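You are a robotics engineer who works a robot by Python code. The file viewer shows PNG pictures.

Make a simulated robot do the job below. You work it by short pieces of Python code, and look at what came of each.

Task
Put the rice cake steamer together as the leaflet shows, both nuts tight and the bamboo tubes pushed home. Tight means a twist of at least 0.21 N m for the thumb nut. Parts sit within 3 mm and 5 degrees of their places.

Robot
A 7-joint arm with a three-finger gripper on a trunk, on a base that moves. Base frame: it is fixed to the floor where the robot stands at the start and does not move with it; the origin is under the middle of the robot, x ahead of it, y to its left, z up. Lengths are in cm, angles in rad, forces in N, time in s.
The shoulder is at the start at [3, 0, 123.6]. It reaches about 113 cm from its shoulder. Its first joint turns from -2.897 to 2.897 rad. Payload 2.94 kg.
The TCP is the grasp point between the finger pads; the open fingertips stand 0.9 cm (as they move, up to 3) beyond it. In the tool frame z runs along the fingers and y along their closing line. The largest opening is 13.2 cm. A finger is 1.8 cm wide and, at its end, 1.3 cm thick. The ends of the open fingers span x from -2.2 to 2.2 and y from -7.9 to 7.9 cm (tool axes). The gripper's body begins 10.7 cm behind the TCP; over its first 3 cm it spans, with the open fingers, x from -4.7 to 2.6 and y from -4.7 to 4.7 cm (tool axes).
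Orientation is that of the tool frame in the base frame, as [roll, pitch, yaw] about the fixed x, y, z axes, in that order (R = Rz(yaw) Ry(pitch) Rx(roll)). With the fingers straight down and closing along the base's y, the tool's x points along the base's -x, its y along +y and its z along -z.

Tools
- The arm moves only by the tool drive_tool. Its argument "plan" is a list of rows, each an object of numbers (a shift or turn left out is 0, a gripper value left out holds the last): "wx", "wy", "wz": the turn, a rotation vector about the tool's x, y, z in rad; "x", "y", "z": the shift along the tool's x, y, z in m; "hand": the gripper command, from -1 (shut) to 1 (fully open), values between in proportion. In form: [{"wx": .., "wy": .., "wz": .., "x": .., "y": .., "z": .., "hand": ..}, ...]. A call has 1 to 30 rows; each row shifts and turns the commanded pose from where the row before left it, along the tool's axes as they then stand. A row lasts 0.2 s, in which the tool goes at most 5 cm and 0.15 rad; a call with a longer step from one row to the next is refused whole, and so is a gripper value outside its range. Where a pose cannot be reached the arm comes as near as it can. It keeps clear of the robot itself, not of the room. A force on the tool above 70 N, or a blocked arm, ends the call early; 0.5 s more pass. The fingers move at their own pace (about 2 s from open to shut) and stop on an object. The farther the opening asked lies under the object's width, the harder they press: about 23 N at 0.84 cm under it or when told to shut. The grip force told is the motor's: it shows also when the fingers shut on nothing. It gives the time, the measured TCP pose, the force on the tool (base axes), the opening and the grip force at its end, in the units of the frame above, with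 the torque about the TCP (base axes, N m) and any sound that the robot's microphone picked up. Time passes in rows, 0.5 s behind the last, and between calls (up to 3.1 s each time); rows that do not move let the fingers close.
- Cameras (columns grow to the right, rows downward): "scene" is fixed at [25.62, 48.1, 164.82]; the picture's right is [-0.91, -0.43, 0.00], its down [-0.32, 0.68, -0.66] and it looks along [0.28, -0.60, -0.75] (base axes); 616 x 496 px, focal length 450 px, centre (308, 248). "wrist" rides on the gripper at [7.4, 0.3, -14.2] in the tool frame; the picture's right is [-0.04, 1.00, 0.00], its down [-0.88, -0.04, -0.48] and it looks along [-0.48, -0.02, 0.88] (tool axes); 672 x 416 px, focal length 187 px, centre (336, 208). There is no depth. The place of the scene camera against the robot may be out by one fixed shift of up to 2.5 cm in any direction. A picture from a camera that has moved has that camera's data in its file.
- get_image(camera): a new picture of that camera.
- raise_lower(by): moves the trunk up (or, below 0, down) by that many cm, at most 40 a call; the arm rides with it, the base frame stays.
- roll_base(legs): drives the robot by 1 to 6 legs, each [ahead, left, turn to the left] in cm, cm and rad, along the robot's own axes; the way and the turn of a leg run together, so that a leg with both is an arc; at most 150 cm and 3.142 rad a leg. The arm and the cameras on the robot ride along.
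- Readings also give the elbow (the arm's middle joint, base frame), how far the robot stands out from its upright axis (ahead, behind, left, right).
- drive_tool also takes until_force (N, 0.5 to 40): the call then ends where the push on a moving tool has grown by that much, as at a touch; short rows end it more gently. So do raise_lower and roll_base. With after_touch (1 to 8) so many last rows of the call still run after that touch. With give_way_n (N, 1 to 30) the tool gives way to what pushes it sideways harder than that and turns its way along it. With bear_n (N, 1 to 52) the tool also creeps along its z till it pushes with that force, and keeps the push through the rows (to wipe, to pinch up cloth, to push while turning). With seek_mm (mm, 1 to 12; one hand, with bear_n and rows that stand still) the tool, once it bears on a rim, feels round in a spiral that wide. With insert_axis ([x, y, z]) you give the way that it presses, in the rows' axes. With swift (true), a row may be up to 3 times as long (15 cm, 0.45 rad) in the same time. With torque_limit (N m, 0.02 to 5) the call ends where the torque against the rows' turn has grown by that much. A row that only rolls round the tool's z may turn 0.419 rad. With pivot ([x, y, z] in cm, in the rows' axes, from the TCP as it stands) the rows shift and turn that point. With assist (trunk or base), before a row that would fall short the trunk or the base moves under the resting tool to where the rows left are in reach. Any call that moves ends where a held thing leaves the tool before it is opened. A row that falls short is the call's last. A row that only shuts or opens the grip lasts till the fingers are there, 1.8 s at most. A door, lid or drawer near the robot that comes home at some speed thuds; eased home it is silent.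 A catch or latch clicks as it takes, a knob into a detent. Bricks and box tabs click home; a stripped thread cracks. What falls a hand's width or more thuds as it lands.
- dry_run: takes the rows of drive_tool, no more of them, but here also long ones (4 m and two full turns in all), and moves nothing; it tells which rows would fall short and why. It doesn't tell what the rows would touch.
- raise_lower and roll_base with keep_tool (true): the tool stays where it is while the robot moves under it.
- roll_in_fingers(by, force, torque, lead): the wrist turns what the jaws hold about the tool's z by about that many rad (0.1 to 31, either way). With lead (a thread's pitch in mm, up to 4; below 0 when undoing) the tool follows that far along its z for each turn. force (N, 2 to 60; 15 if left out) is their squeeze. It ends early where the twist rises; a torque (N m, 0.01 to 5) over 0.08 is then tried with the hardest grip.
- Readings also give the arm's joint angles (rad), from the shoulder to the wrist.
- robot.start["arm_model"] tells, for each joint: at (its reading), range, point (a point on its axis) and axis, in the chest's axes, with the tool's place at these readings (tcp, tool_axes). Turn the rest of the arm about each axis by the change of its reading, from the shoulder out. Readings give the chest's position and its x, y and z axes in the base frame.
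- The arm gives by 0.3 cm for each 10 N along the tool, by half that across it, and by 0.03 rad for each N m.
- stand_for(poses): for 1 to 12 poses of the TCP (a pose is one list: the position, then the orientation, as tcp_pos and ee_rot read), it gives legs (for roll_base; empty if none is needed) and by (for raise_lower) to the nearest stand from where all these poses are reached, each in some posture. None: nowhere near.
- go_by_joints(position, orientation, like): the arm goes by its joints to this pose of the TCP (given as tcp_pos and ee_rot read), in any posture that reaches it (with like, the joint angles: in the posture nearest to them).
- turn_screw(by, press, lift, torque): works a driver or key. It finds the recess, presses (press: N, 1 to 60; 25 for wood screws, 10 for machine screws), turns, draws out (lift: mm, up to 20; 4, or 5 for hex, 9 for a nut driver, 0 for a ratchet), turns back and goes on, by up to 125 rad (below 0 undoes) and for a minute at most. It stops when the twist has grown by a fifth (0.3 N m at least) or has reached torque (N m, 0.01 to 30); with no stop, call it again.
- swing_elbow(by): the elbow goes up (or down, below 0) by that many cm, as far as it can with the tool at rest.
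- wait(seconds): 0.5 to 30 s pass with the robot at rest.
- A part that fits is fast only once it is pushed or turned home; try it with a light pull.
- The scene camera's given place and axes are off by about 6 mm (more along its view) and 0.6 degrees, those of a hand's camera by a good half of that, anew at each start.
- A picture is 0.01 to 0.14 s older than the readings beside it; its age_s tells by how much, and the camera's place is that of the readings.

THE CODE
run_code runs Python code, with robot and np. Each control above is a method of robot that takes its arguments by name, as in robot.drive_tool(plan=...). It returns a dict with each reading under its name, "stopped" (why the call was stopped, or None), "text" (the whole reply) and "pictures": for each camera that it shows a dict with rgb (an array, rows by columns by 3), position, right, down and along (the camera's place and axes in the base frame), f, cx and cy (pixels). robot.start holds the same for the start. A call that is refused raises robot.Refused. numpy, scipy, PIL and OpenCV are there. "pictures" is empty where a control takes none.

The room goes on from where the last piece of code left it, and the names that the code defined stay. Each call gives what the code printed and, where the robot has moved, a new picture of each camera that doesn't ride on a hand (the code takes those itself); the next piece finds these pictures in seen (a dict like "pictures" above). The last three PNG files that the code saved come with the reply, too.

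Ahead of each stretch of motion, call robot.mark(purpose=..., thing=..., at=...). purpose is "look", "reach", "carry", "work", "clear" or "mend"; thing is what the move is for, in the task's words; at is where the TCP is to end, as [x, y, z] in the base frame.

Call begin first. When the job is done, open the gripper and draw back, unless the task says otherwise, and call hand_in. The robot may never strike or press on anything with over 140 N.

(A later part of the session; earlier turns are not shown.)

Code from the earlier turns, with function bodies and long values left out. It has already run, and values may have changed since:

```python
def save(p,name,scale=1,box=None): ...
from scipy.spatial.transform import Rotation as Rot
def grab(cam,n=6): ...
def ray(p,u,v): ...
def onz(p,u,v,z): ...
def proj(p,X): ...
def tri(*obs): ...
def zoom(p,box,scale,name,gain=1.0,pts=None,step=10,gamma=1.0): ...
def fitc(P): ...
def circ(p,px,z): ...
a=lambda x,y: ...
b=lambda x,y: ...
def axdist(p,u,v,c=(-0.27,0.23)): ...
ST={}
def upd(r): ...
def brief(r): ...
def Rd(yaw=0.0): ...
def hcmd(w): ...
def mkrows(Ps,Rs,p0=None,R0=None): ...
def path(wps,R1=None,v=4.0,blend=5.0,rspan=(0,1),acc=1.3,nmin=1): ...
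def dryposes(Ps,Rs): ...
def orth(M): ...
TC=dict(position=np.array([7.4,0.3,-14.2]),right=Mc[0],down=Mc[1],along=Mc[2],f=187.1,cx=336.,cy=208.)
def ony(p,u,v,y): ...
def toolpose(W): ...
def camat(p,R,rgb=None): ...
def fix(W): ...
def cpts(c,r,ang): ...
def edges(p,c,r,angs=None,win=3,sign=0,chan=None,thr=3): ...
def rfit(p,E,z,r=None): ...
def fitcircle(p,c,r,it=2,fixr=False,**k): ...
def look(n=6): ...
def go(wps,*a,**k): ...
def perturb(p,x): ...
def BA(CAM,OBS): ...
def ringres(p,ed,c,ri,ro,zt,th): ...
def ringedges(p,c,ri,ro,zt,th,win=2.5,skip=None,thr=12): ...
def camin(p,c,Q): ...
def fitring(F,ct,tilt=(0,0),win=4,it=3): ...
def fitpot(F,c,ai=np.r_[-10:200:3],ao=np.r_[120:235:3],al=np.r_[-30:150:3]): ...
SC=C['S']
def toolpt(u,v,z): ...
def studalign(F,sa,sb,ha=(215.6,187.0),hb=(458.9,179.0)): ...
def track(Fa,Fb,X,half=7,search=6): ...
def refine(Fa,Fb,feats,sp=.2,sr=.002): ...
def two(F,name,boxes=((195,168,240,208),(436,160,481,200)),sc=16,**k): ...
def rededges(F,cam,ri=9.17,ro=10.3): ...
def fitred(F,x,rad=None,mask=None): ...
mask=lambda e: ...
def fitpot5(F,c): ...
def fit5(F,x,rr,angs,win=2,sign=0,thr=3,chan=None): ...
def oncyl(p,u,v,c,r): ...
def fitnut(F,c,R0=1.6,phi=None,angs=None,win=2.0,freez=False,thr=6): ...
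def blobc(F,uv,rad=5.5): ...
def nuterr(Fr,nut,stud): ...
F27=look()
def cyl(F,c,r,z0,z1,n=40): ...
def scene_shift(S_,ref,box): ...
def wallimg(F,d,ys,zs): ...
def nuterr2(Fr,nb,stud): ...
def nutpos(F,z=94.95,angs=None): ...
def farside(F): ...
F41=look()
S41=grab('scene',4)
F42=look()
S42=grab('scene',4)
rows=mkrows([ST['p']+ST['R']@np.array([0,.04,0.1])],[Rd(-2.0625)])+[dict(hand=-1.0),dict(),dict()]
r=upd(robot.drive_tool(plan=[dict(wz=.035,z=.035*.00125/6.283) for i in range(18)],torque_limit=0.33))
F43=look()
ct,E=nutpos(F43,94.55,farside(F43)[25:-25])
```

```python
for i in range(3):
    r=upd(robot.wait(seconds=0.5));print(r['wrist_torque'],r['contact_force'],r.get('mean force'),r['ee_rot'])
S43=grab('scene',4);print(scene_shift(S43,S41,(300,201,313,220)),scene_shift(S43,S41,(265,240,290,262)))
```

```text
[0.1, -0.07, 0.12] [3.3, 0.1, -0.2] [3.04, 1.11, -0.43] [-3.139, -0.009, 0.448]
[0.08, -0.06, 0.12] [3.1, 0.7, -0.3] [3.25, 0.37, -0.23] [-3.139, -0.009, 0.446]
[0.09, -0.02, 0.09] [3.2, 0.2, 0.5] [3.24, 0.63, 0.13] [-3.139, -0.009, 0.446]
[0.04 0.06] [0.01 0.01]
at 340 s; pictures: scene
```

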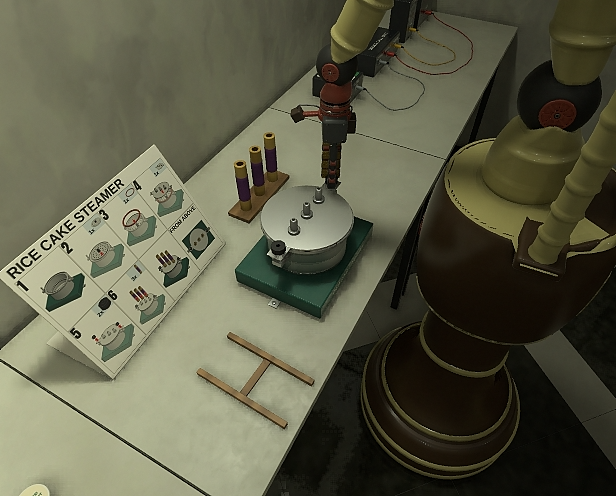

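```python
robot.mark(purpose='clear',thing='thumb nut',at=[55.5,-31.2,101])
r=upd(robot.drive_tool(plan=[dict(hand=hcmd(4.6))]));brief(r)
F44=look();ct,E=nutpos(F44,94.55,farside(F44))
def spinpath(wps,yaw0,yaw1,blend=3,v=2.6,rspan=(.12,.85)):
    "as path(), but level first and then roll about the tool's z in quick rows"
    R0=ST['R'].copy(); lev=mkrows([ST['p']],[Rd(yaw0)])[0]
    ST['R']=Rd(yaw0); rows=path(wps,Rd(yaw0),blend=blend,v=v)
    d=np.array([[q['x'],q['y'],q['z']] for q in rows])*100@Rd(yaw0).T; Ps=ST['p']+np.cumsum(d,0)
    s=np.arange(1,len(rows)+1)/len(rows);u=np.clip((s-rspan[0])/(rspan[1]-rspan[0]),0,1);u=.5*u+.5*u*u*(3-2*u)
    rows=mkrows(Ps,[Rd(yaw0+k*(yaw1-yaw0)) for k in u]); ST['R']=R0
    for q in rows: q['wx']=q['wy']=0.0
    for k in ('wx','wy','wz'): rows[0][k]+=lev[k]
    ST['cmd']=np.array(wps[-1],float); print(len(rows),max(abs(q['wz']) for q in rows)); return rows
robot.mark(purpose='reach',thing='thumb nut',at=[56.98,-6.15,96.45])
rows=spinpath([[55.5,-31.3,102],[56.98,-6.15,102],[56.98,-6.15,96.55]],-2.695,1.3,blend=2.5,v=2.2)
r=upd(robot.drive_tool(plan=rows));brief(r);print(r['joint angles'])
F45=look();ct,E=nutpos(F45,94.62,farside(F45))
zoom(F45,(295,145,380,225),12,'a.png',gamma=.7,step=5,pts=E)
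```

```text
t 341.0 tcp [55.31, -31.25, 96.31] rot [-3.14, -0.003, 0.445] F [-0.7, -0.2, 0.8] M [0.0, 0.03, -0.01] w 4.58 gf 0.1 stop None
cam tcp [ 55.32 -31.34  96.33] read [55.31, -31.25, 96.31] cmd [ 55.46 -31.29  97.2 ] tilt/yaw [0.0004, 0.0027, -2.6972]
nut [ 55.37 -31.38  94.55] 1.599 0.305 0.013 tool [0.03 0.07 1.78] by size [0.09 0.07 1.64] px [336.18 192.12]
17 0.40146693538526185
Traceback (most recent call last):
  File "code77", line 17, in <module>
    r=upd(robot.drive_tool(plan=rows));brief(r);print(r['joint angles'])
          ~~~~~~~~~~~~~~~~^^^^^^^^^^^
Refused: row 3 steps farther than a row can; nothing moved
at 341 s; pictures: scene
```

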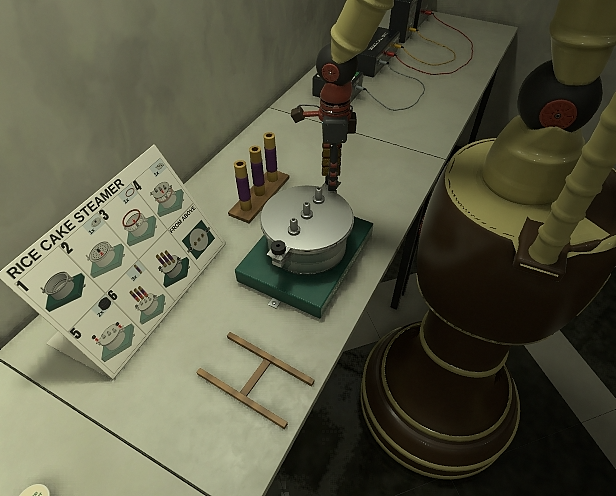

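```python
def evenpath(wps,yaw0,yaw1,n=30,blend=2.5):
    R0=ST['R'].copy()
    for v in np.arange(4,.5,-.02):
        rows=path(wps,None,blend=blend,v=v,acc=.6)
        if len(rows)>=n: break
    rows=rows[:n] if len(rows)==n else rows
    d=np.array([[q['x'],q['y'],q['z']] for q in rows])*100@R0.T; Ps=ST['p']+np.cumsum(d,0)
    w=np.ones(len(rows));w[[0,-1]]=.45;u=np.cumsum(w)/w.sum()
    rows=mkrows(Ps,[Rd(yaw0+k*(yaw1-yaw0)) for k in u]);ST['cmd']=np.array(wps[-1],float)
    print(len(rows),max(np.linalg.norm([q['wx'],q['wy'],q['wz']]) for q in rows));return rows
rows=evenpath([[55.35,-31.35,102],[56.98,-6.15,102],[56.98,-6.15,96.55]],-2.697,1.3)
assert len(rows)<=30
r=upd(robot.drive_tool(plan=rows));brief(r);print(r['joint angles'])
F45=look();ct,E=nutpos(F45,94.62,farside(F45))
zoom(F45,(295,145,380,225),12,'a.png',gamma=.7,step=5,pts=E)
```

```text
30 0.13830449826989677
t 347.6 tcp [57.08, -6.22, 96.45] rot [-3.137, 0.002, -1.846] F [-0.2, 0.0, -0.1] M [-0.01, 0.01, 0.03] w 4.58 gf 0.0 stop None
[-0.585, 0.232, 0.653, 1.712, -0.002, 0.536, -0.71]
cam tcp [57.06 -6.2  96.53] read [57.08, -6.22, 96.45] cmd [56.98 -6.15 96.55] tilt/yaw [-0.0013, -0.0045, 1.2966]
nut [56.95 -6.26 94.62] 1.574 0.088 0.009 tool [0.09 0.1  1.91] by size [0.04 0.1  2.02] px [336.51 190.97]
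at 348 s; pictures: scene, a.png
```

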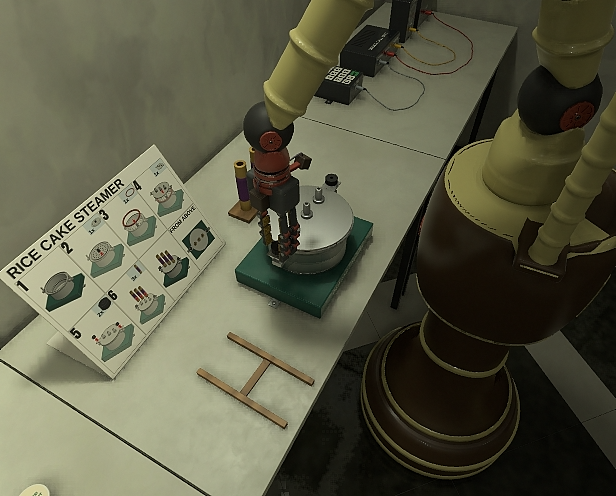

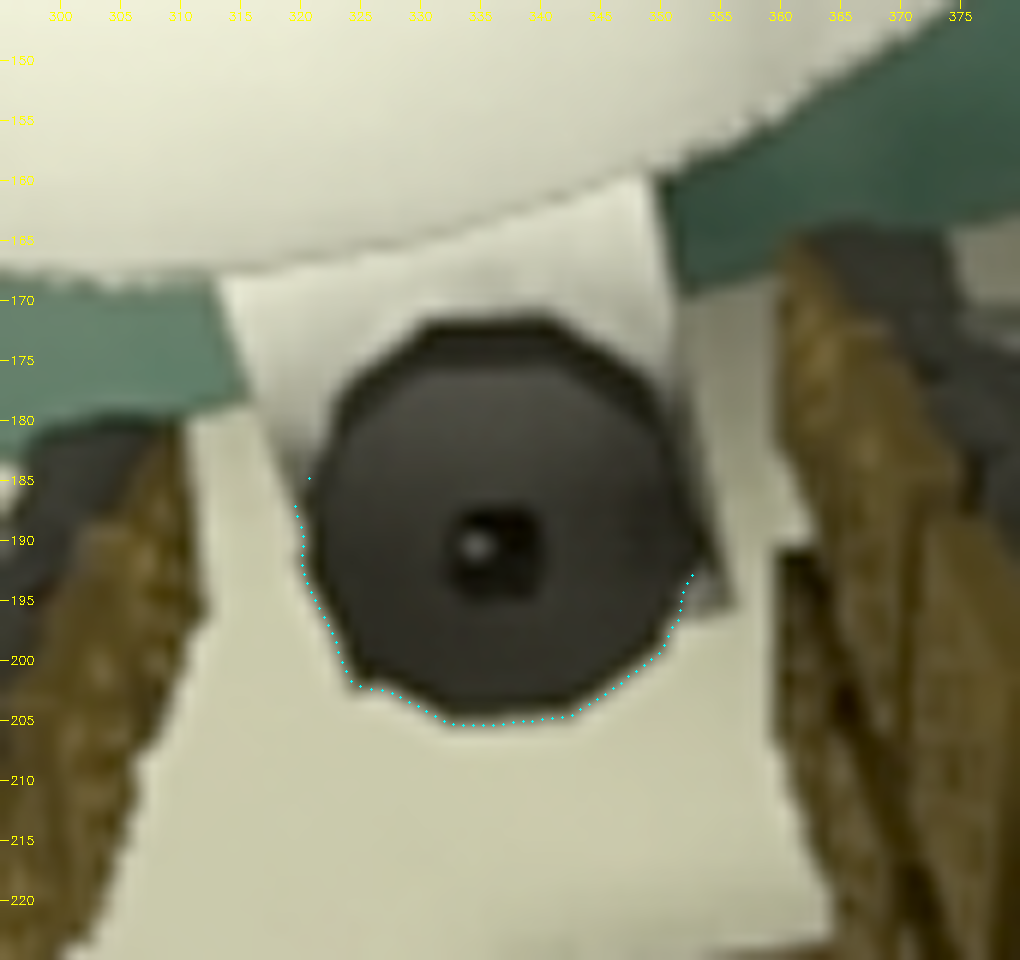

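```python
robot.mark(purpose='work',thing='thumb nut',at=[56.98,-6.2,96.35])
r=upd(robot.drive_tool(plan=[dict(y=.0007,z=.0015),dict(hand=-1.0)]));brief(r)
def phase(F,z):
    ct,E=nutpos(F,z,farside(F)[20:-20]); c0=F['p']+F['R']@ct
    cn,Rn,ph,e,E=fitnut(F,c0,R0=1.585,angs=farside(F)[20:-20],win=1.8)
    return ph,np.arctan2(-F['R'][0,1],F['R'][1,1])
Fp=look();ph0,y0=phase(Fp,94.6)
for i in range(6):
    r=upd(robot.drive_tool(plan=[dict(wz=.055,z=.055*.00125/6.283) for i in range(10)],torque_limit=0.34 if i==0 else None) if i==0 else robot.drive_tool(plan=[dict(wz=.055,z=.055*.00125/6.283) for i in range(10)],torque_limit=max(.34-r['wrist_torque'][2],.2)));brief(r)
    Fp=look(4);ph,y1=phase(Fp,94.6)
    turn=(y0-y1+np.pi)%(2*np.pi)-np.pi; slip=((ph-ph0)+turn+.06)%(np.pi/5)-.06
    print('>>> hand turned',round(turn,3),'slip',round(slip,3),'twist',r['wrist_torque'][2]);ph0,y0=ph,y1
    if r['stopped'] or slip>.15: break
S46=grab('scene',4);print(scene_shift(S46,S41,(300,201,313,220)),scene_shift(S46,S41,(312,186,325,205)))
zoom(Fp,(295,145,380,225),12,'a.png',gamma=.7,step=5)
```

```text
t 348.9 tcp [56.99, -6.19, 96.37] rot [-3.139, -0.001, -1.847] F [-0.7, -0.2, 2.7] M [0.05, -0.04, -0.07] w 3.05 gf 22.7 stop None
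cam tcp [57.16 -6.1  96.34] read [56.99, -6.19, 96.37] cmd [56.98 -6.15 96.55] tilt/yaw [-0.0033, -0.0013, 1.2948]
nut [57.09 -6.2  94.6 ] 1.577 0.084 0.006 tool [0.12 0.05 1.74] by size [0.08 0.05 1.82] px [336.02 191.41]
t 352.2 tcp [56.82, -6.43, 96.34] rot [-3.134, -0.007, -2.388] F [-0.3, -7.9, -0.2] M [-0.21, 0.0, 0.19] w 2.96 gf 23.5 stop None
cam tcp [56.85 -6.28 96.22] read [56.82, -6.43, 96.34] cmd [56.98 -6.15 96.55] tilt/yaw [-0.0085, 0.004, 0.7546]
nut [56.91 -6.22 94.6 ] 1.532 0.432 0.006 tool [-0.09  0.02  1.62] by size [-0.34  0.    2.17] px [335.72 194.04]
>>> hand turned 0.54 slip 0.26 twist 0.19
[0.03 0.07] [-0.08  0.19]
at 352 s; pictures: scene, a.png
```

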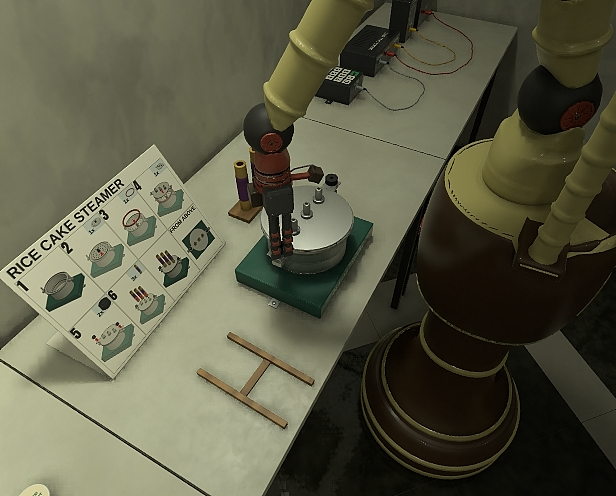

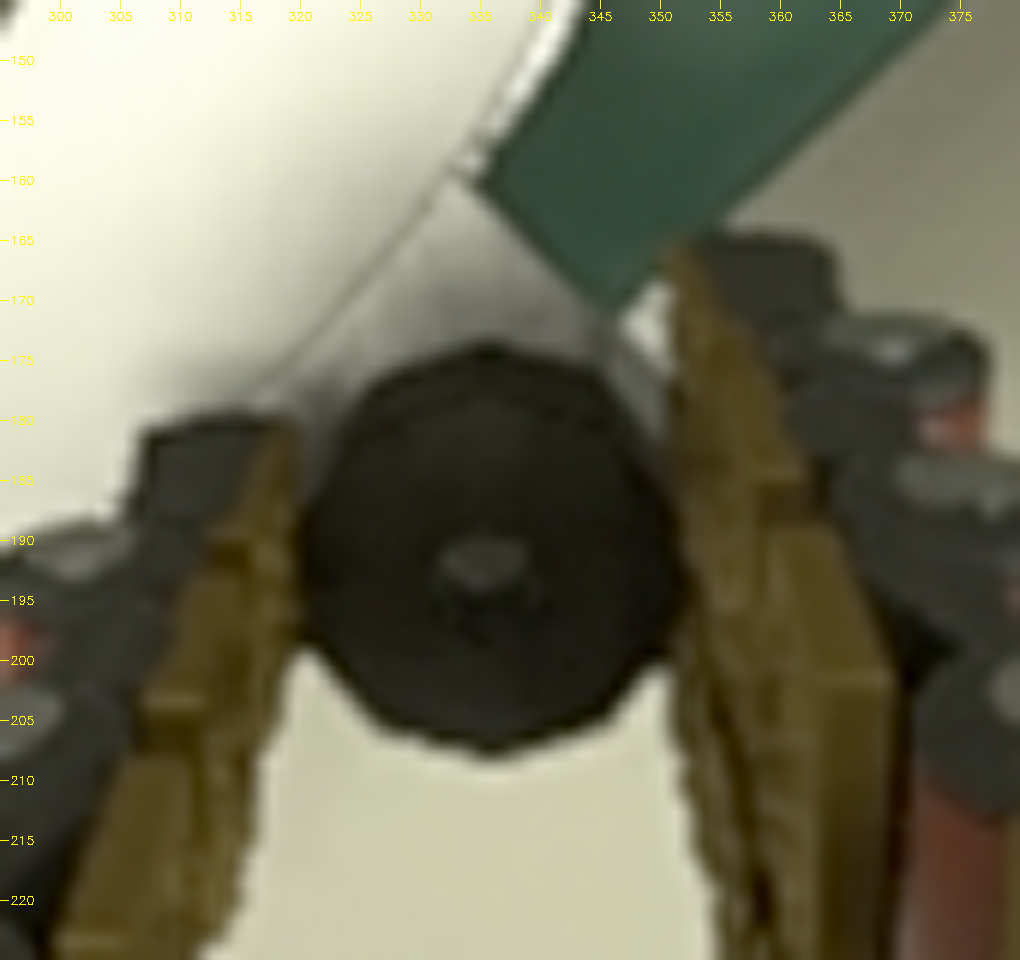

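```python
r=upd(robot.wait(seconds=0.5));t0=r['wrist_torque'][2];print('rest twist',t0)
for i in range(2):
    r=upd(robot.drive_tool(plan=[dict(wz=.07,z=.07*.00125/6.283*.3) for i in range(8)],torque_limit=0.3));brief(r)
    Fp=look(4);ph,y1=phase(Fp,94.6)
    turn=(y0-y1+np.pi)%(2*np.pi)-np.pi; slip=((ph-ph0)+turn+.03)%(np.pi/5)-.03
    print('>>> hand turned',round(turn,3),'slip',round(slip,3),'twist',r['wrist_torque'][2]);ph0,y0=ph,y1
    if r['stopped']: break
zoom(Fp,(295,145,380,225),12,'a.png',gamma=.7,step=5)
```

```text
rest twist 0.14
t 355.4 tcp [56.7, -6.36, 96.29] rot [-3.138, -0.006, -2.945] F [-5.4, -2.0, 3.9] M [0.0, 0.15, 0.29] w 2.96 gf 22.9 stop None
cam tcp [56.76 -6.02 96.42] read [56.7, -6.36, 96.29] cmd [56.98 -6.15 96.55] tilt/yaw [-0.003, 0.0046, 0.2]
nut [57.02 -6.01 94.6 ] 1.551 0.614 0.009 tool [-0.26 -0.03  1.82] by size [-0.42 -0.04  2.17] px [335.25 194.82]
>>> hand turned 0.555 slip 0.109 twist 0.29
t 357.2 tcp [56.64, -6.1, 96.39] rot [-3.135, -0.009, 2.787] F [-5.9, 2.9, 1.2] M [-0.01, 0.2, 0.37] w 2.96 gf 22.6 stop None
cam tcp [56.86 -6.15 96.4 ] read [56.64, -6.1, 96.39] cmd [56.98 -6.15 96.55] tilt/yaw [-0.0031, 0.007, -0.3543]
nut [57.13 -6.28 94.6 ] 1.497 0.067 0.009 tool [-0.3  -0.02  1.8 ] by size [-0.73 -0.04  2.74] px [335.47 195.31]
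>>> hand turned 0.554 slip 0.008 twist 0.37
at 357 s; pictures: scene, a.png
```

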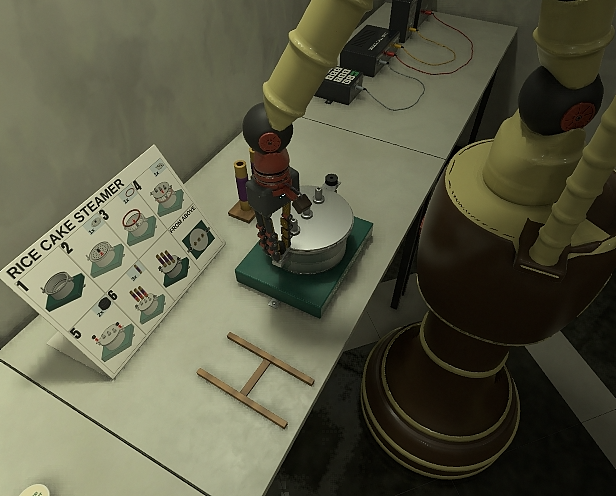

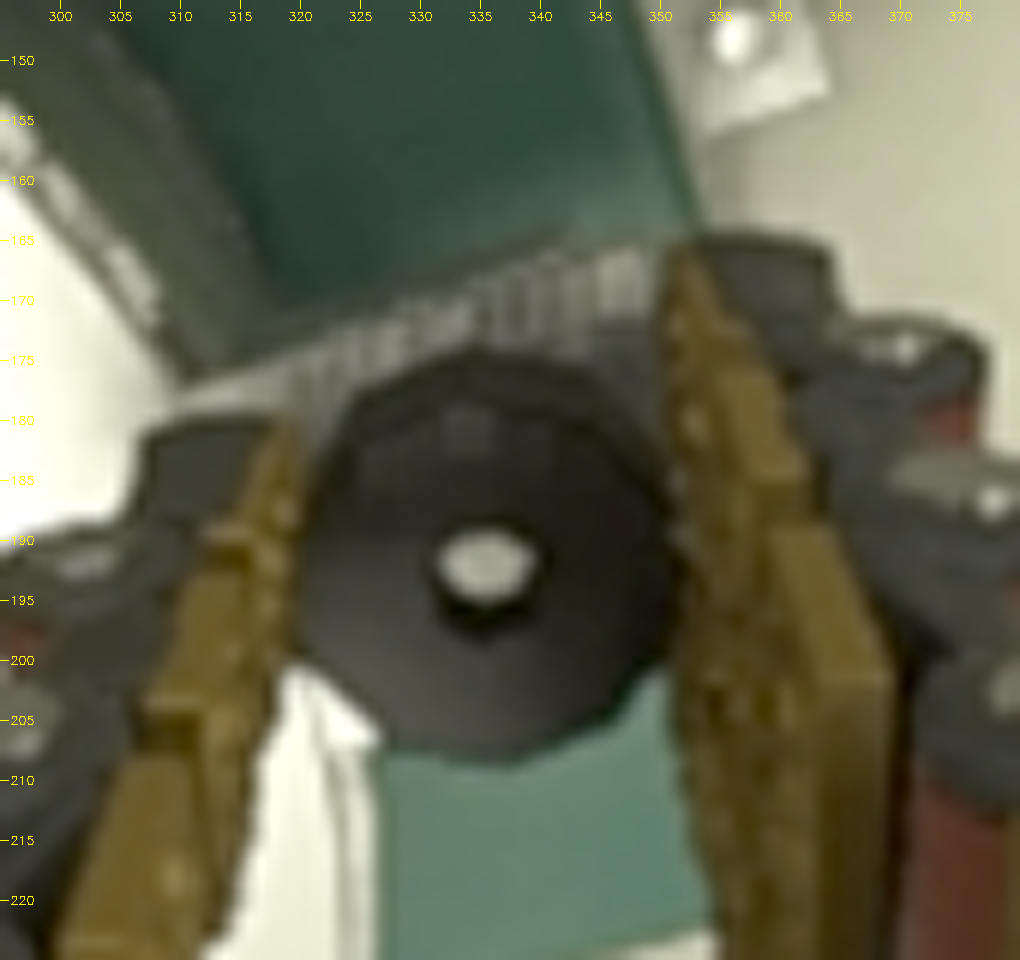

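```python
robot.mark(purpose='clear',thing='thumb nut',at=[57,-6.2,101])
r=upd(robot.drive_tool(plan=[dict(hand=hcmd(4.8))]));brief(r)
F47=look();nutpos(F47,94.58,farside(F47))
YT=-np.pi/2-.06
robot.mark(purpose='reach',thing='bamboo tube',at=[78.84,-27.3,91.0])
r=go([[57.0,-6.2,102.5],[78.84,-27.3,102.5],[78.84,-27.3,99.3]],Rd(YT),blend=[3,2.5],rspan=(.1,.9),v=3.5)
F48=look()
zoom(F48,(0,0,672,416),2,'w.png',step=50)
zoom(F48,(290,140,390,300),7,'a.png',step=10)
S48=grab('scene',4);zoom(S48,(240,155,370,285),8,'b.png')
```

```text
t 359.1 tcp [56.59, -6.08, 96.43] rot [-3.134, -0.011, 2.785] F [0.6, -0.2, 0.4] M [0.02, 0.02, -0.02] w 4.78 gf 0.0 stop None
cam tcp [56.76 -6.18 96.43] read [56.59, -6.08, 96.43] cmd [56.98 -6.15 96.55] tilt/yaw [-0.0034, 0.0095, -0.3562]
nut [57.   -6.28 94.58] 1.584 0.62 0.019 tool [-0.28 -0.    1.85] by size [-0.28 -0.01  1.85] px [335.58 194.89]
t 362.4 tcp [78.59, -27.46, 99.43] rot [3.132, 0.003, 1.499] F [-0.4, -0.2, 0.7] M [-0.01, 0.02, -0.03] w 4.78 gf 0.0 stop None
cam tcp [ 78.62 -27.57  99.56] read [78.59, -27.46, 99.43] cmd [ 78.84 -27.3   99.3 ] tilt/yaw [0.0074, -0.0095, -1.6437]
at 362 s; pictures: scene, w.png, a.png, b.png
```

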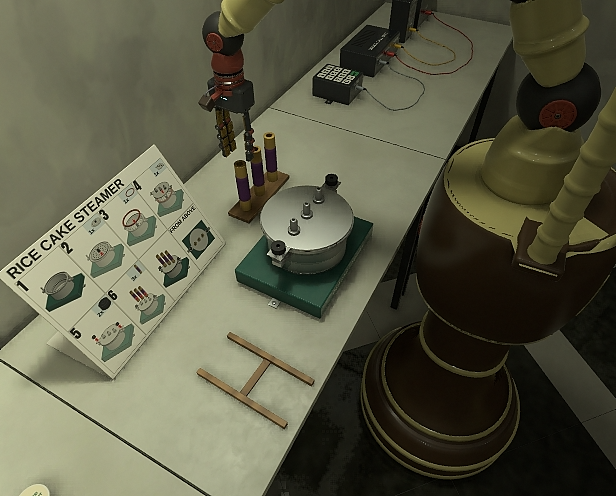

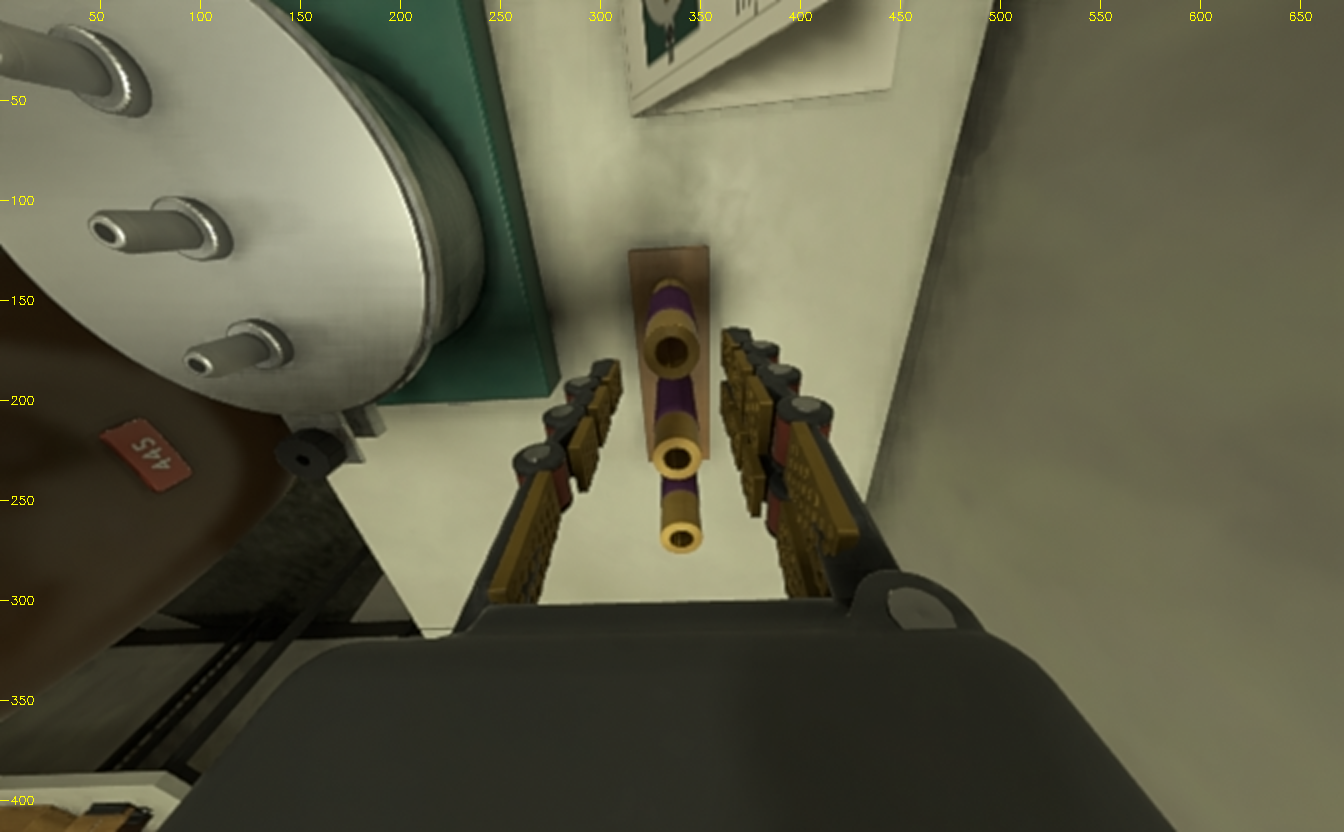

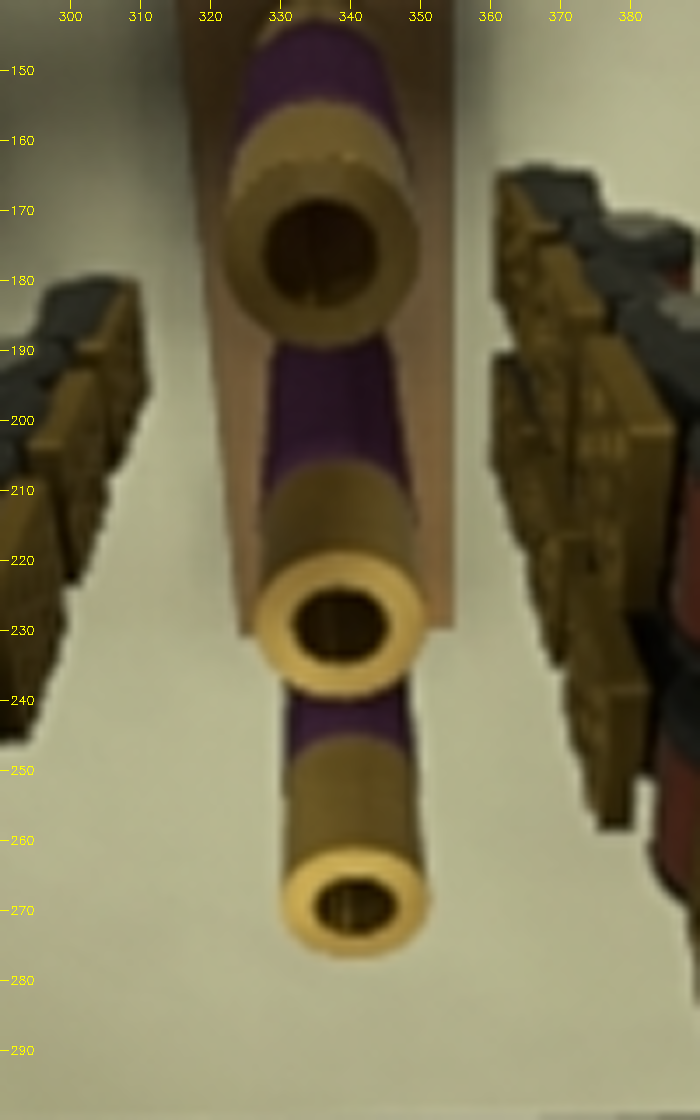

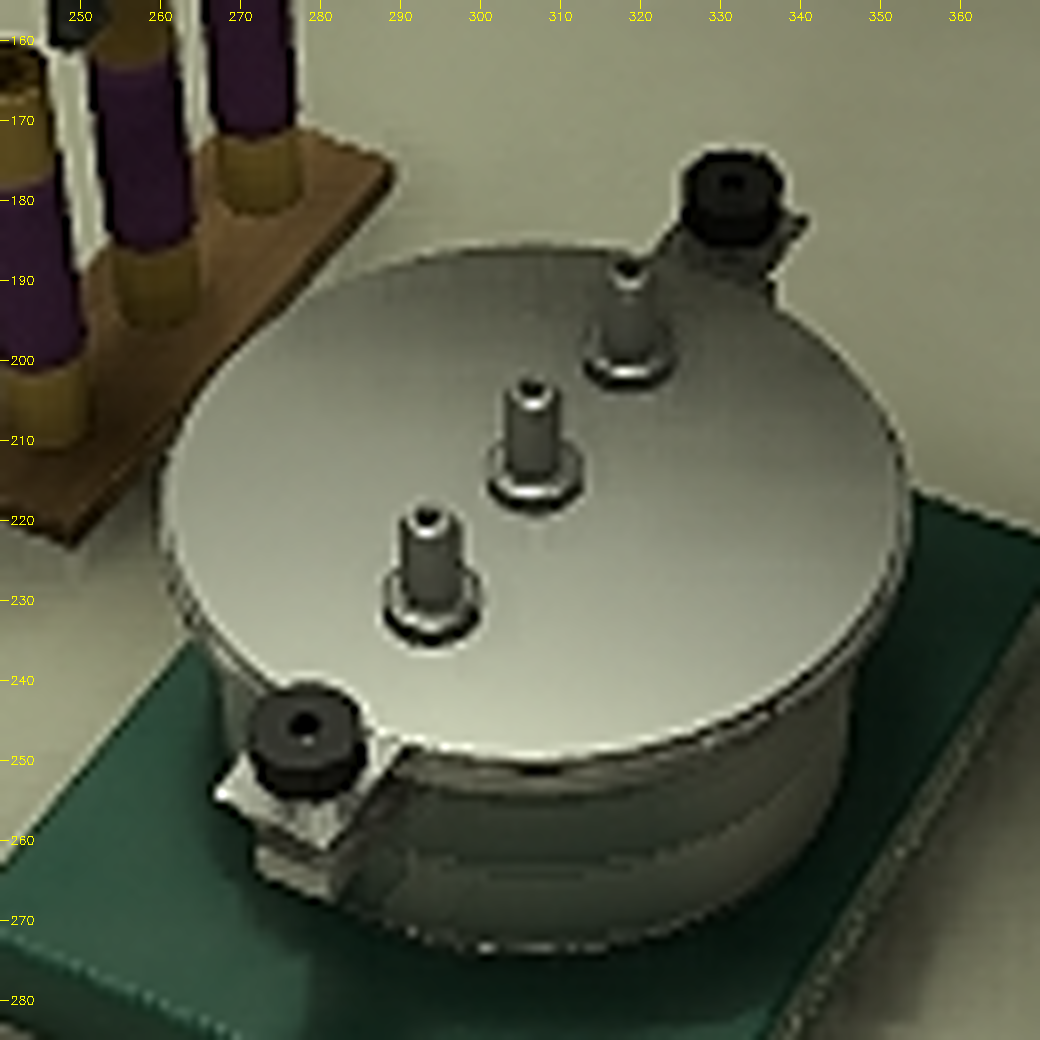

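```python
print('tool z',np.round(F48['R'][:,2],4).tolist())
TT=[]
for uv in ((335.8,176.2),(338.4,229.3),(340.7,269.5)):
    c,rr,e,n,E=fitcircle(F48,onz(F48,*uv,94.25),.85,win=2,sign=1,it=2,angs=np.arange(0,360,10));c2,r2,e2,n,E=fitcircle(F48,c,1.5,win=1.5,it=2,angs=np.r_[170:370:8]);print(c,round(rr,3),e,c2,round(r2,3),e2);TT.append(c)
print(np.linalg.norm(TT[0]-TT[1]),np.linalg.norm(TT[1]-TT[2]))
print(tri((F48,335.8,176.2),(F27,614,225.5),(SC,240,163.8)),tri((F48,338.4,229.3),(F27,610.5,265.7),(SC,254.8,149)),tri((F48,340.7,269.5),(F27,607,297),(SC,269,135.5)))
# near edges down tube 1
for nm,v,rr in (('band top',154.3,1.5),('band bottom',142.8,1.55),('bottom',139.5,1.5)):
    d=ray(F48,335.4,v);t=(TT[0][1]+rr-F48['position'][1])/d[1];print(nm,F48['position']+t*d)
print('nozzles',[onz(F48,*px,96.28) for px in [(51.5,116.3),(98.5,182.5)]])
zoom(F48,(310,120,365,195),14,'a.png',step=5,gamma=.8)
```

```text
tool z [0.0106, -0.0017, -0.9999]
[ 78.75 -27.24  94.25] 0.895 0.005 [ 78.75 -27.26  94.25] 1.539 0.011
[ 78.29 -34.23  94.25] 0.855 0.009 [ 78.3  -34.28  94.25] 1.547 0.011
[ 77.83 -41.23  94.25] 0.845 0.006 [ 77.82 -41.22  94.25] 1.541 0.012
7.006664138578648 7.015423423178814
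(array([ 78.74, -27.17,  94.39]), [array([-0.1,  0.1]), array([-0.3, -0.1]), array([-0. , -0.1])]) (array([ 78.27, -34.03,  94.48]), [array([-0., -0.]), array([-0.1, -0.1]), array([ 0., -0.])]) (array([ 77.81, -41.03,  94.41]), [array([-0.1, -0.1]), array([-0.4, -0.3]), array([-0. , -0.2])])
band top [ 78.9  -25.74  90.35]
band bottom [ 78.97 -25.69  82.33]
bottom [ 78.99 -25.74  78.56]
nozzles [array([ 56.03, -18.59,  96.28]), array([ 55.74, -24.4 ,  96.28])]
at 362 s; pictures: a.png
```

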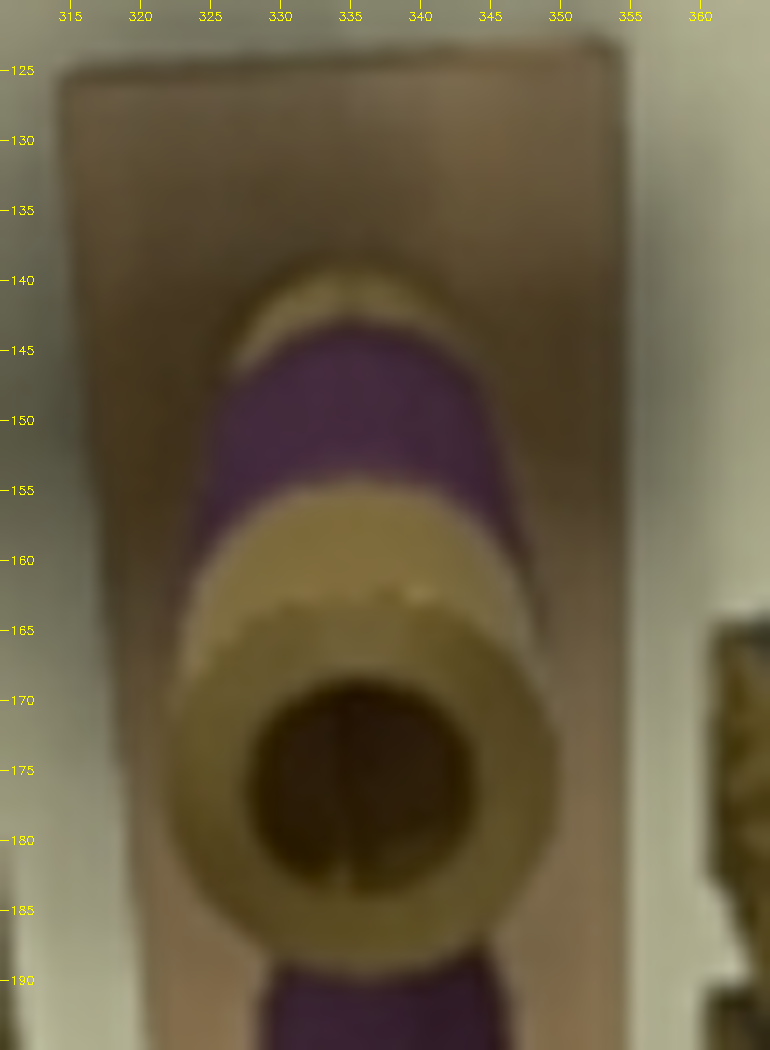

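```python
def level(yaw,gain=.7):
    "target turn that takes out most of the present tilt"
    R=ST['R'];z=R[:,2];w=np.cross(z,[0,0,-1.]);Rl=Rot.from_rotvec(w*gain).as_matrix()@R
    y=np.arctan2(-Rl[0,1],Rl[1,1]);return Rot.from_euler('z',yaw-y).as_matrix()@Rl
def tubetop(F,z0=-3.3):
    T_={**TC,'rgb':F['rgb']}
    c=np.array([0.,0,z0])
    c,ri,e,n,E=fitcircle(T_,c,.86,win=6,sign=1,it=1,angs=np.arange(0,360,8))
    c,ri,e,n,E=fitcircle(T_,c,ri,win=2,sign=1,it=2,angs=np.arange(0,360,8))
    c2,ro,e2,n,E2=fitcircle(T_,c,1.53*ri/.86,win=2,it=2,angs=np.r_[110:250:5])
    print('top in tool',c,round(ri,3),e,'outer',c2,round(ro,3),e2);return c,ri,np.r_[E,E2]
R1=level(YT);g=np.r_[TT[0][:2],91.0]-R1@np.array([.03,.04,0])
r=go([g+[0,0,5.5],g],R1,v=2.2,acc=.8,blend=1.5,rspan=(0,.5))
F49=look();print('tool z',np.round(F49['R'][:,2],4).tolist())
c,ri,E=tubetop(F49,F49['p'][2]-94.28)
if abs(c[0]-.03)<.2 and abs(c[1]-.04)<.25:
    r=upd(robot.drive_tool(plan=[dict(x=float(c[0]-.03)/100*.7,y=float(c[1]-.04)/100*.7),dict(hand=-1.0)]));brief(r)
    F49=look();c,ri,E=tubetop(F49,F49['p'][2]-94.28)
zoom(F49,(285,140,390,260),8,'a.png',gamma=.7,pts=E)
```

```text
t 364.1 tcp [78.83, -27.31, 91.05] rot [3.137, -0.004, 1.509] F [0.5, 0.3, -0.7] M [-0.02, 0.0, 0.01] w 4.78 gf 0.0 stop None
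cam tcp [ 78.86 -27.3   91.07] read [78.83, -27.31, 91.05] cmd [ 78.71 -27.27  91.  ] tilt/yaw [0.0074, 0.0001, -1.6345]
tool z [0.0048, 0.0046, -1.0]
top in tool [ 0.07 -0.17 -3.21] 0.893 0.01 outer [-0.04 -0.15 -3.21] 1.493 0.009
t 365.4 tcp [78.67, -27.29, 90.97] rot [3.14, -0.002, 1.509] F [0.0, 0.2, -0.3] M [0.01, 0.03, -0.02] w 2.95 gf 22.5 stop None
cam tcp [ 78.65 -27.14  90.89] read [78.67, -27.29, 90.97] cmd [ 78.71 -27.27  91.  ] tilt/yaw [0.0037, 0.0009, -1.633]
top in tool [ 0.07 -0.1  -3.39] 0.875 0.011 outer [-0.03 -0.05 -3.39] 1.497 0.009
at 365 s; pictures: scene, a.png
```

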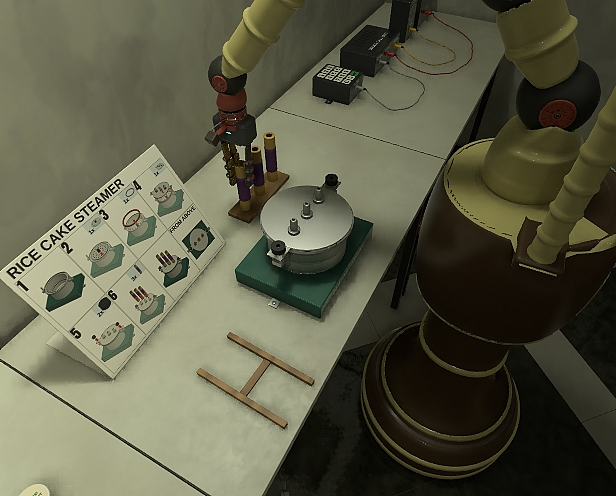

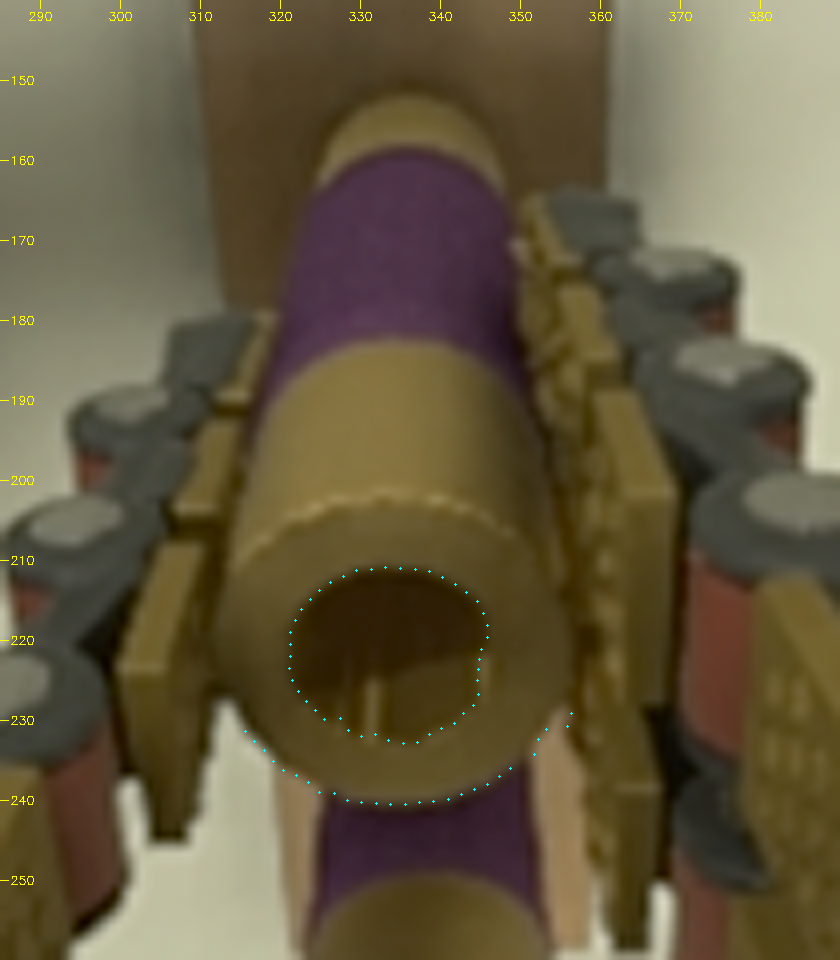

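```python
NZ=[np.array([55.78,-24.45,96.25]),np.array([56.15,-18.65,96.25]),np.array([56.55,-12.85,96.25])]
LT1=F49['p'][2]-79.2
robot.mark(purpose='carry',thing='bamboo tube',at=[55.78,-24.45,105.2])
r=go([ST['p']+[0,0,4.5]],ST['R'],v=1.0,acc=.5,kw=dict(until_force=12))
F50=look();S50=grab('scene',4);print('rack shift',scene_shift(S50,S48,(275,165,292,185)))
if not r['stopped'] and abs(r['contact_force'][2])<3:
    r=go([[78.5,-27.2,109.5],[NZ[0][0],NZ[0][1],110.5],[NZ[0][0],NZ[0][1],96.25+1.0+LT1]],level(YT),blend=[7,1.2],v=3.5,acc=1.0)
    F50=look()
zoom(F50,(220,20,450,280),5,'a.png',gamma=.85)
```

```text
t 367.7 tcp [78.51, -27.14, 95.41] rot [3.14, -0.002, 1.509] F [0.1, -0.6, -1.0] M [0.02, -0.04, -0.01] w 2.95 gf 22.6 stop None
cam tcp [ 78.69 -27.16  95.36] read [78.51, -27.14, 95.41] cmd [ 78.65 -27.14  95.39] tilt/yaw [0.0045, -0.0012, -1.6345]
rack shift [ 0. -0.]
t 371.0 tcp [55.54, -24.65, 108.99] rot [3.141, -0.001, 1.517] F [0.1, -0.8, -0.8] M [0.03, -0.02, 0.01] w 2.95 gf 23.1 stop None
cam tcp [ 55.67 -24.6  108.88] read [55.54, -24.65, 108.99] cmd [ 55.78 -24.45 108.94] tilt/yaw [-0.0009, -0.0012, -1.6263]
at 371 s; pictures: scene, a.png
```

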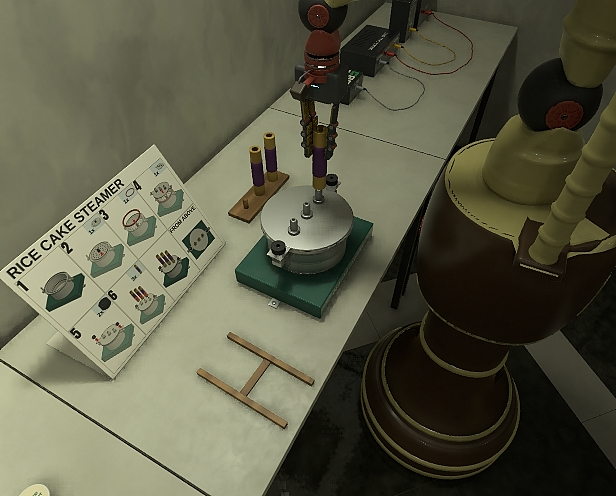

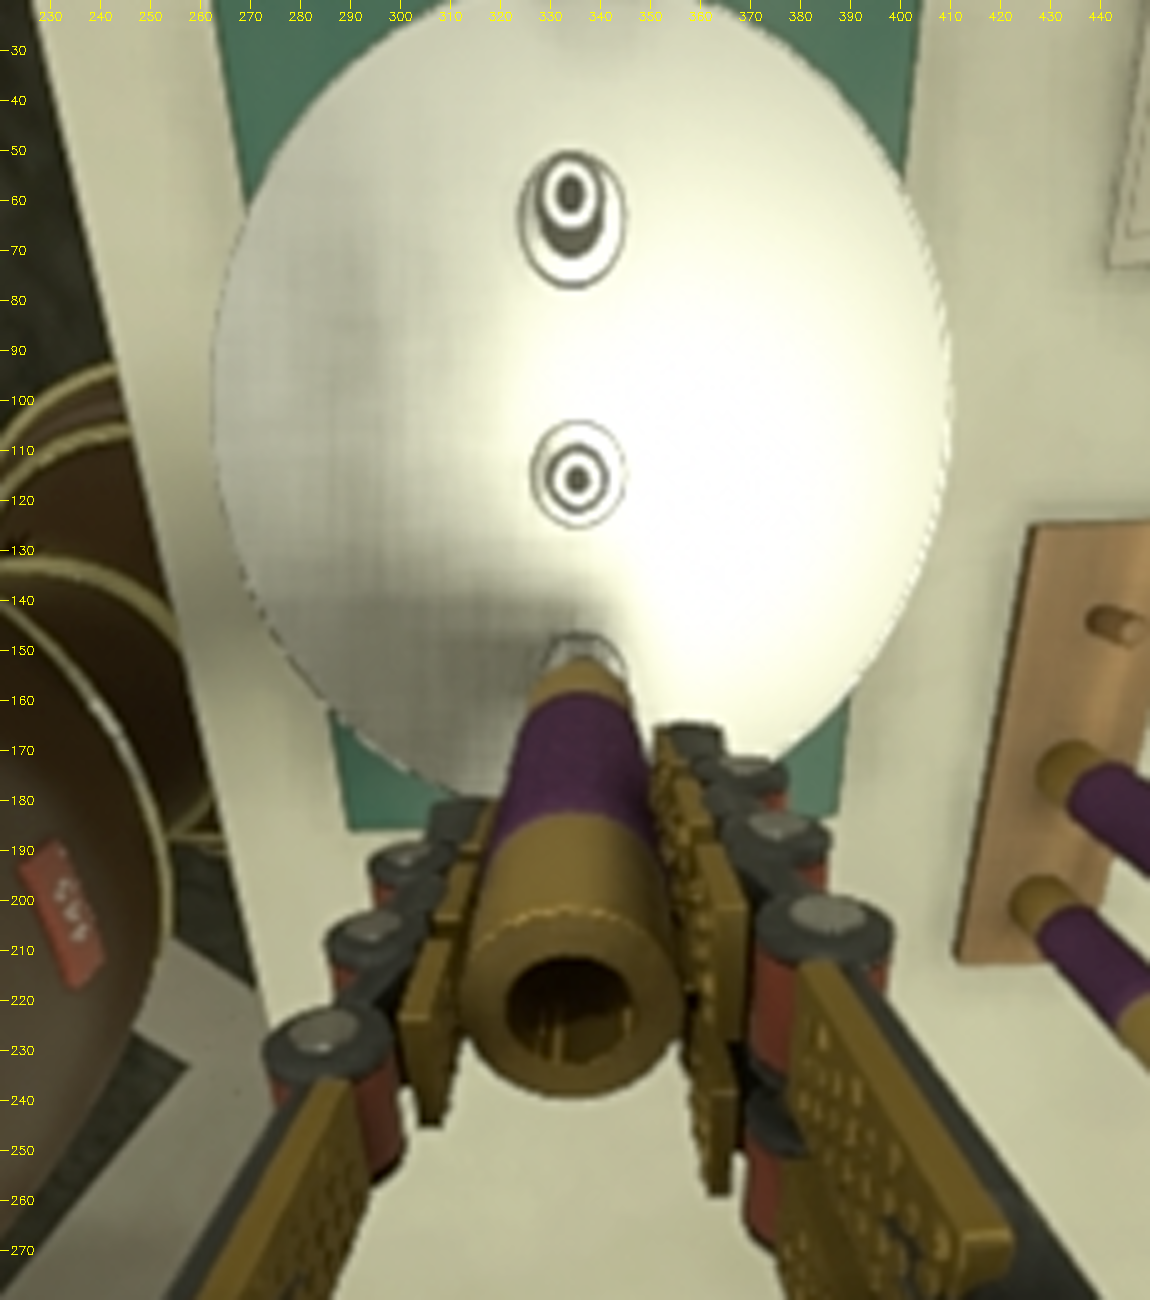

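```python
def tubebottom(F,L,win=2.0):
    T_={**TC,'rgb':F['rgb']};c=np.array([.03,.04,L])
    for it in range(2):
        E=edges(T_,c,1.53,angs=np.r_[-62:63:4],win=win,sign=1,chan=(0,0,1),thr=6);c,_,e,n=rfit(T_,E,L,1.53)
    c2=np.array([.03,.04,L-3.7])
    for it in range(2):
        E2=edges(T_,c2,1.58,angs=np.r_[-55:56:4],win=2,sign=1,chan=(0,1,0),thr=6);c2,_,e2,n=rfit(T_,E2,L-3.7,1.58)
    print('bottom in tool',c,e,'band end',c2,e2);return c,np.r_[E,E2]
cb,E=tubebottom(F50,LT1)
u3=blobc(F50,(334.2,58.8),4.6);u2=blobc(F50,(335.6,116),4.2);print(u3,u2)
for z in (96.1,96.3):
    n3,n2=onz(F50,*u3,z),onz(F50,*u2,z);print(n3,n2,np.linalg.norm(n3-n2),2*n2-n3)
for nm,c0,an in (('c3',n3,np.r_[0:360:8]),('c2',n2,np.r_[0:360:8])):
    c,rr,e,n,E_=fitcircle(F50,[c0[0],c0[1],93.2],1.35,win=1.5,sign=1,angs=an);print(nm,c,rr,e)
c1,r1,e,n,E1=fitcircle(F50,[*(2*n2-n3)[:2],93.2],rr,win=1.5,sign=1,angs=np.r_[35:140:4],fixr=True);print('c1',c1,e)
print('tube bottom',F50['p']+F50['R']@cb,'tool z',F50['R'][:,2].round(4).tolist())
zoom(F50,(315,100,357,170),16,'a.png',gamma=.85,step=5,pts=np.r_[E,E1,E_])
```

```text
bottom in tool [ 0.09  0.07 11.69] 0.055 band end [0.1  0.03 7.99] 0.006
[334.09  58.82] [335.51 115.99]
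[ 56.66 -12.83  96.1 ] [ 56.24 -18.69  96.1 ] 5.8805396576307505 [ 55.81 -24.56  96.1 ]
[ 56.66 -12.86  96.3 ] [ 56.24 -18.68  96.3 ] 5.836932595816347 [ 55.82 -24.5   96.3 ]
c3 [ 56.69 -12.9   93.2 ] 1.4457540384434608 0.01
c2 [ 56.27 -18.71  93.2 ] 1.4466896415024106 0.014
c1 [ 55.75 -24.37  93.2 ] 0.028
tube bottom [ 55.75 -24.53  97.19] tool z [0.0002, -0.0014, -1.0]
at 371 s; pictures: a.png
```

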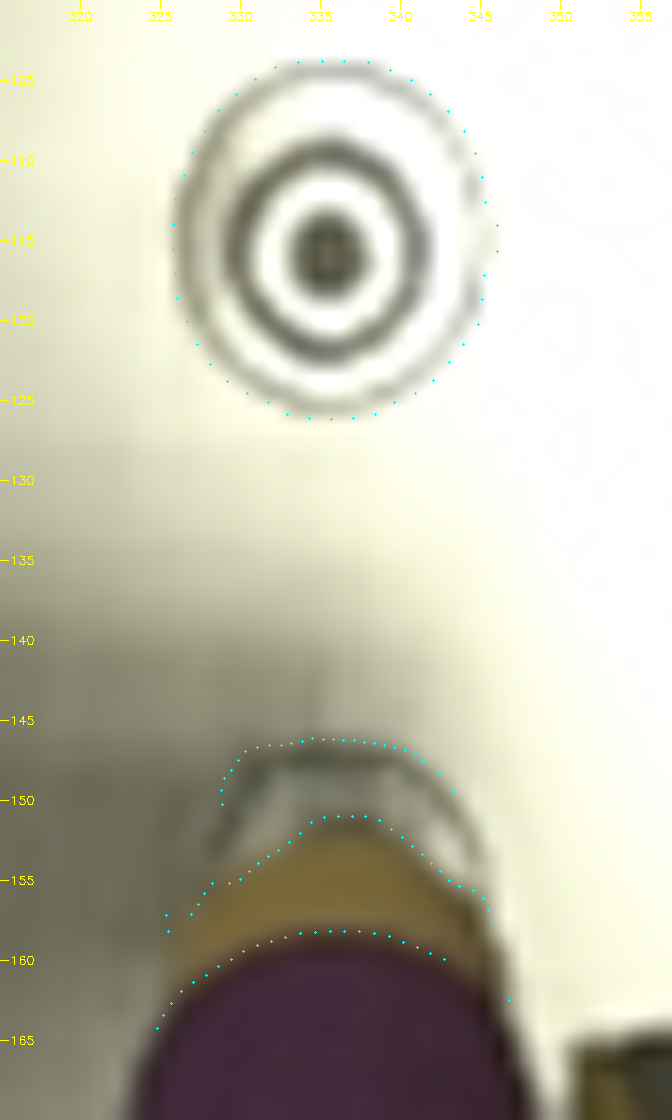

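```python
p0=ST['p'].copy();Ps=[p0+[.07,0,-z] for z in np.arange(.15,4.4,.3)];ST['cmd']=Ps[-1]
r=upd(robot.drive_tool(plan=mkrows(Ps,[ST['R']]*len(Ps)),until_force=8));brief(r);print(r['text'].split('\n')[-2:])
F51=look();c,ri,E=tubetop(F51,-3.39);print('bottom z',F51['p'][2]-LT1)
S51=grab('scene',4);zoom(S51,(280,130,360,240),9,'b.png')
zoom(F51,(285,100,390,250),7,'a.png',gamma=.85)
```

```text
t 374.4 tcp [55.79, -24.45, 105.22] rot [3.141, -0.003, 1.517] F [0.4, 1.4, -1.1] M [0.03, 0.0, -0.03] w 2.95 gf 23.2 stop stopped in row 15: the force on the tool changed by as much as was asked; the commanded pose now lies on the row's line, as far along as the tool got
['heard: snap', "stopped in row 15: the force on the tool changed by as much as was asked; the commanded pose now lies on the row's line, as far along as the tool got"]
cam tcp [ 55.73 -24.51 105.17] read [55.79, -24.45, 105.22] cmd [ 55.74 -24.6  104.53] tilt/yaw [0.0026, 0.0024, -1.6255]
top in tool [ 0.09 -0.04 -3.39] 0.879 0.008 outer [ 0.06 -0.03 -3.39] 1.511 0.003
bottom z 93.47866307675453
at 374 s; pictures: scene, b.png, a.png
```

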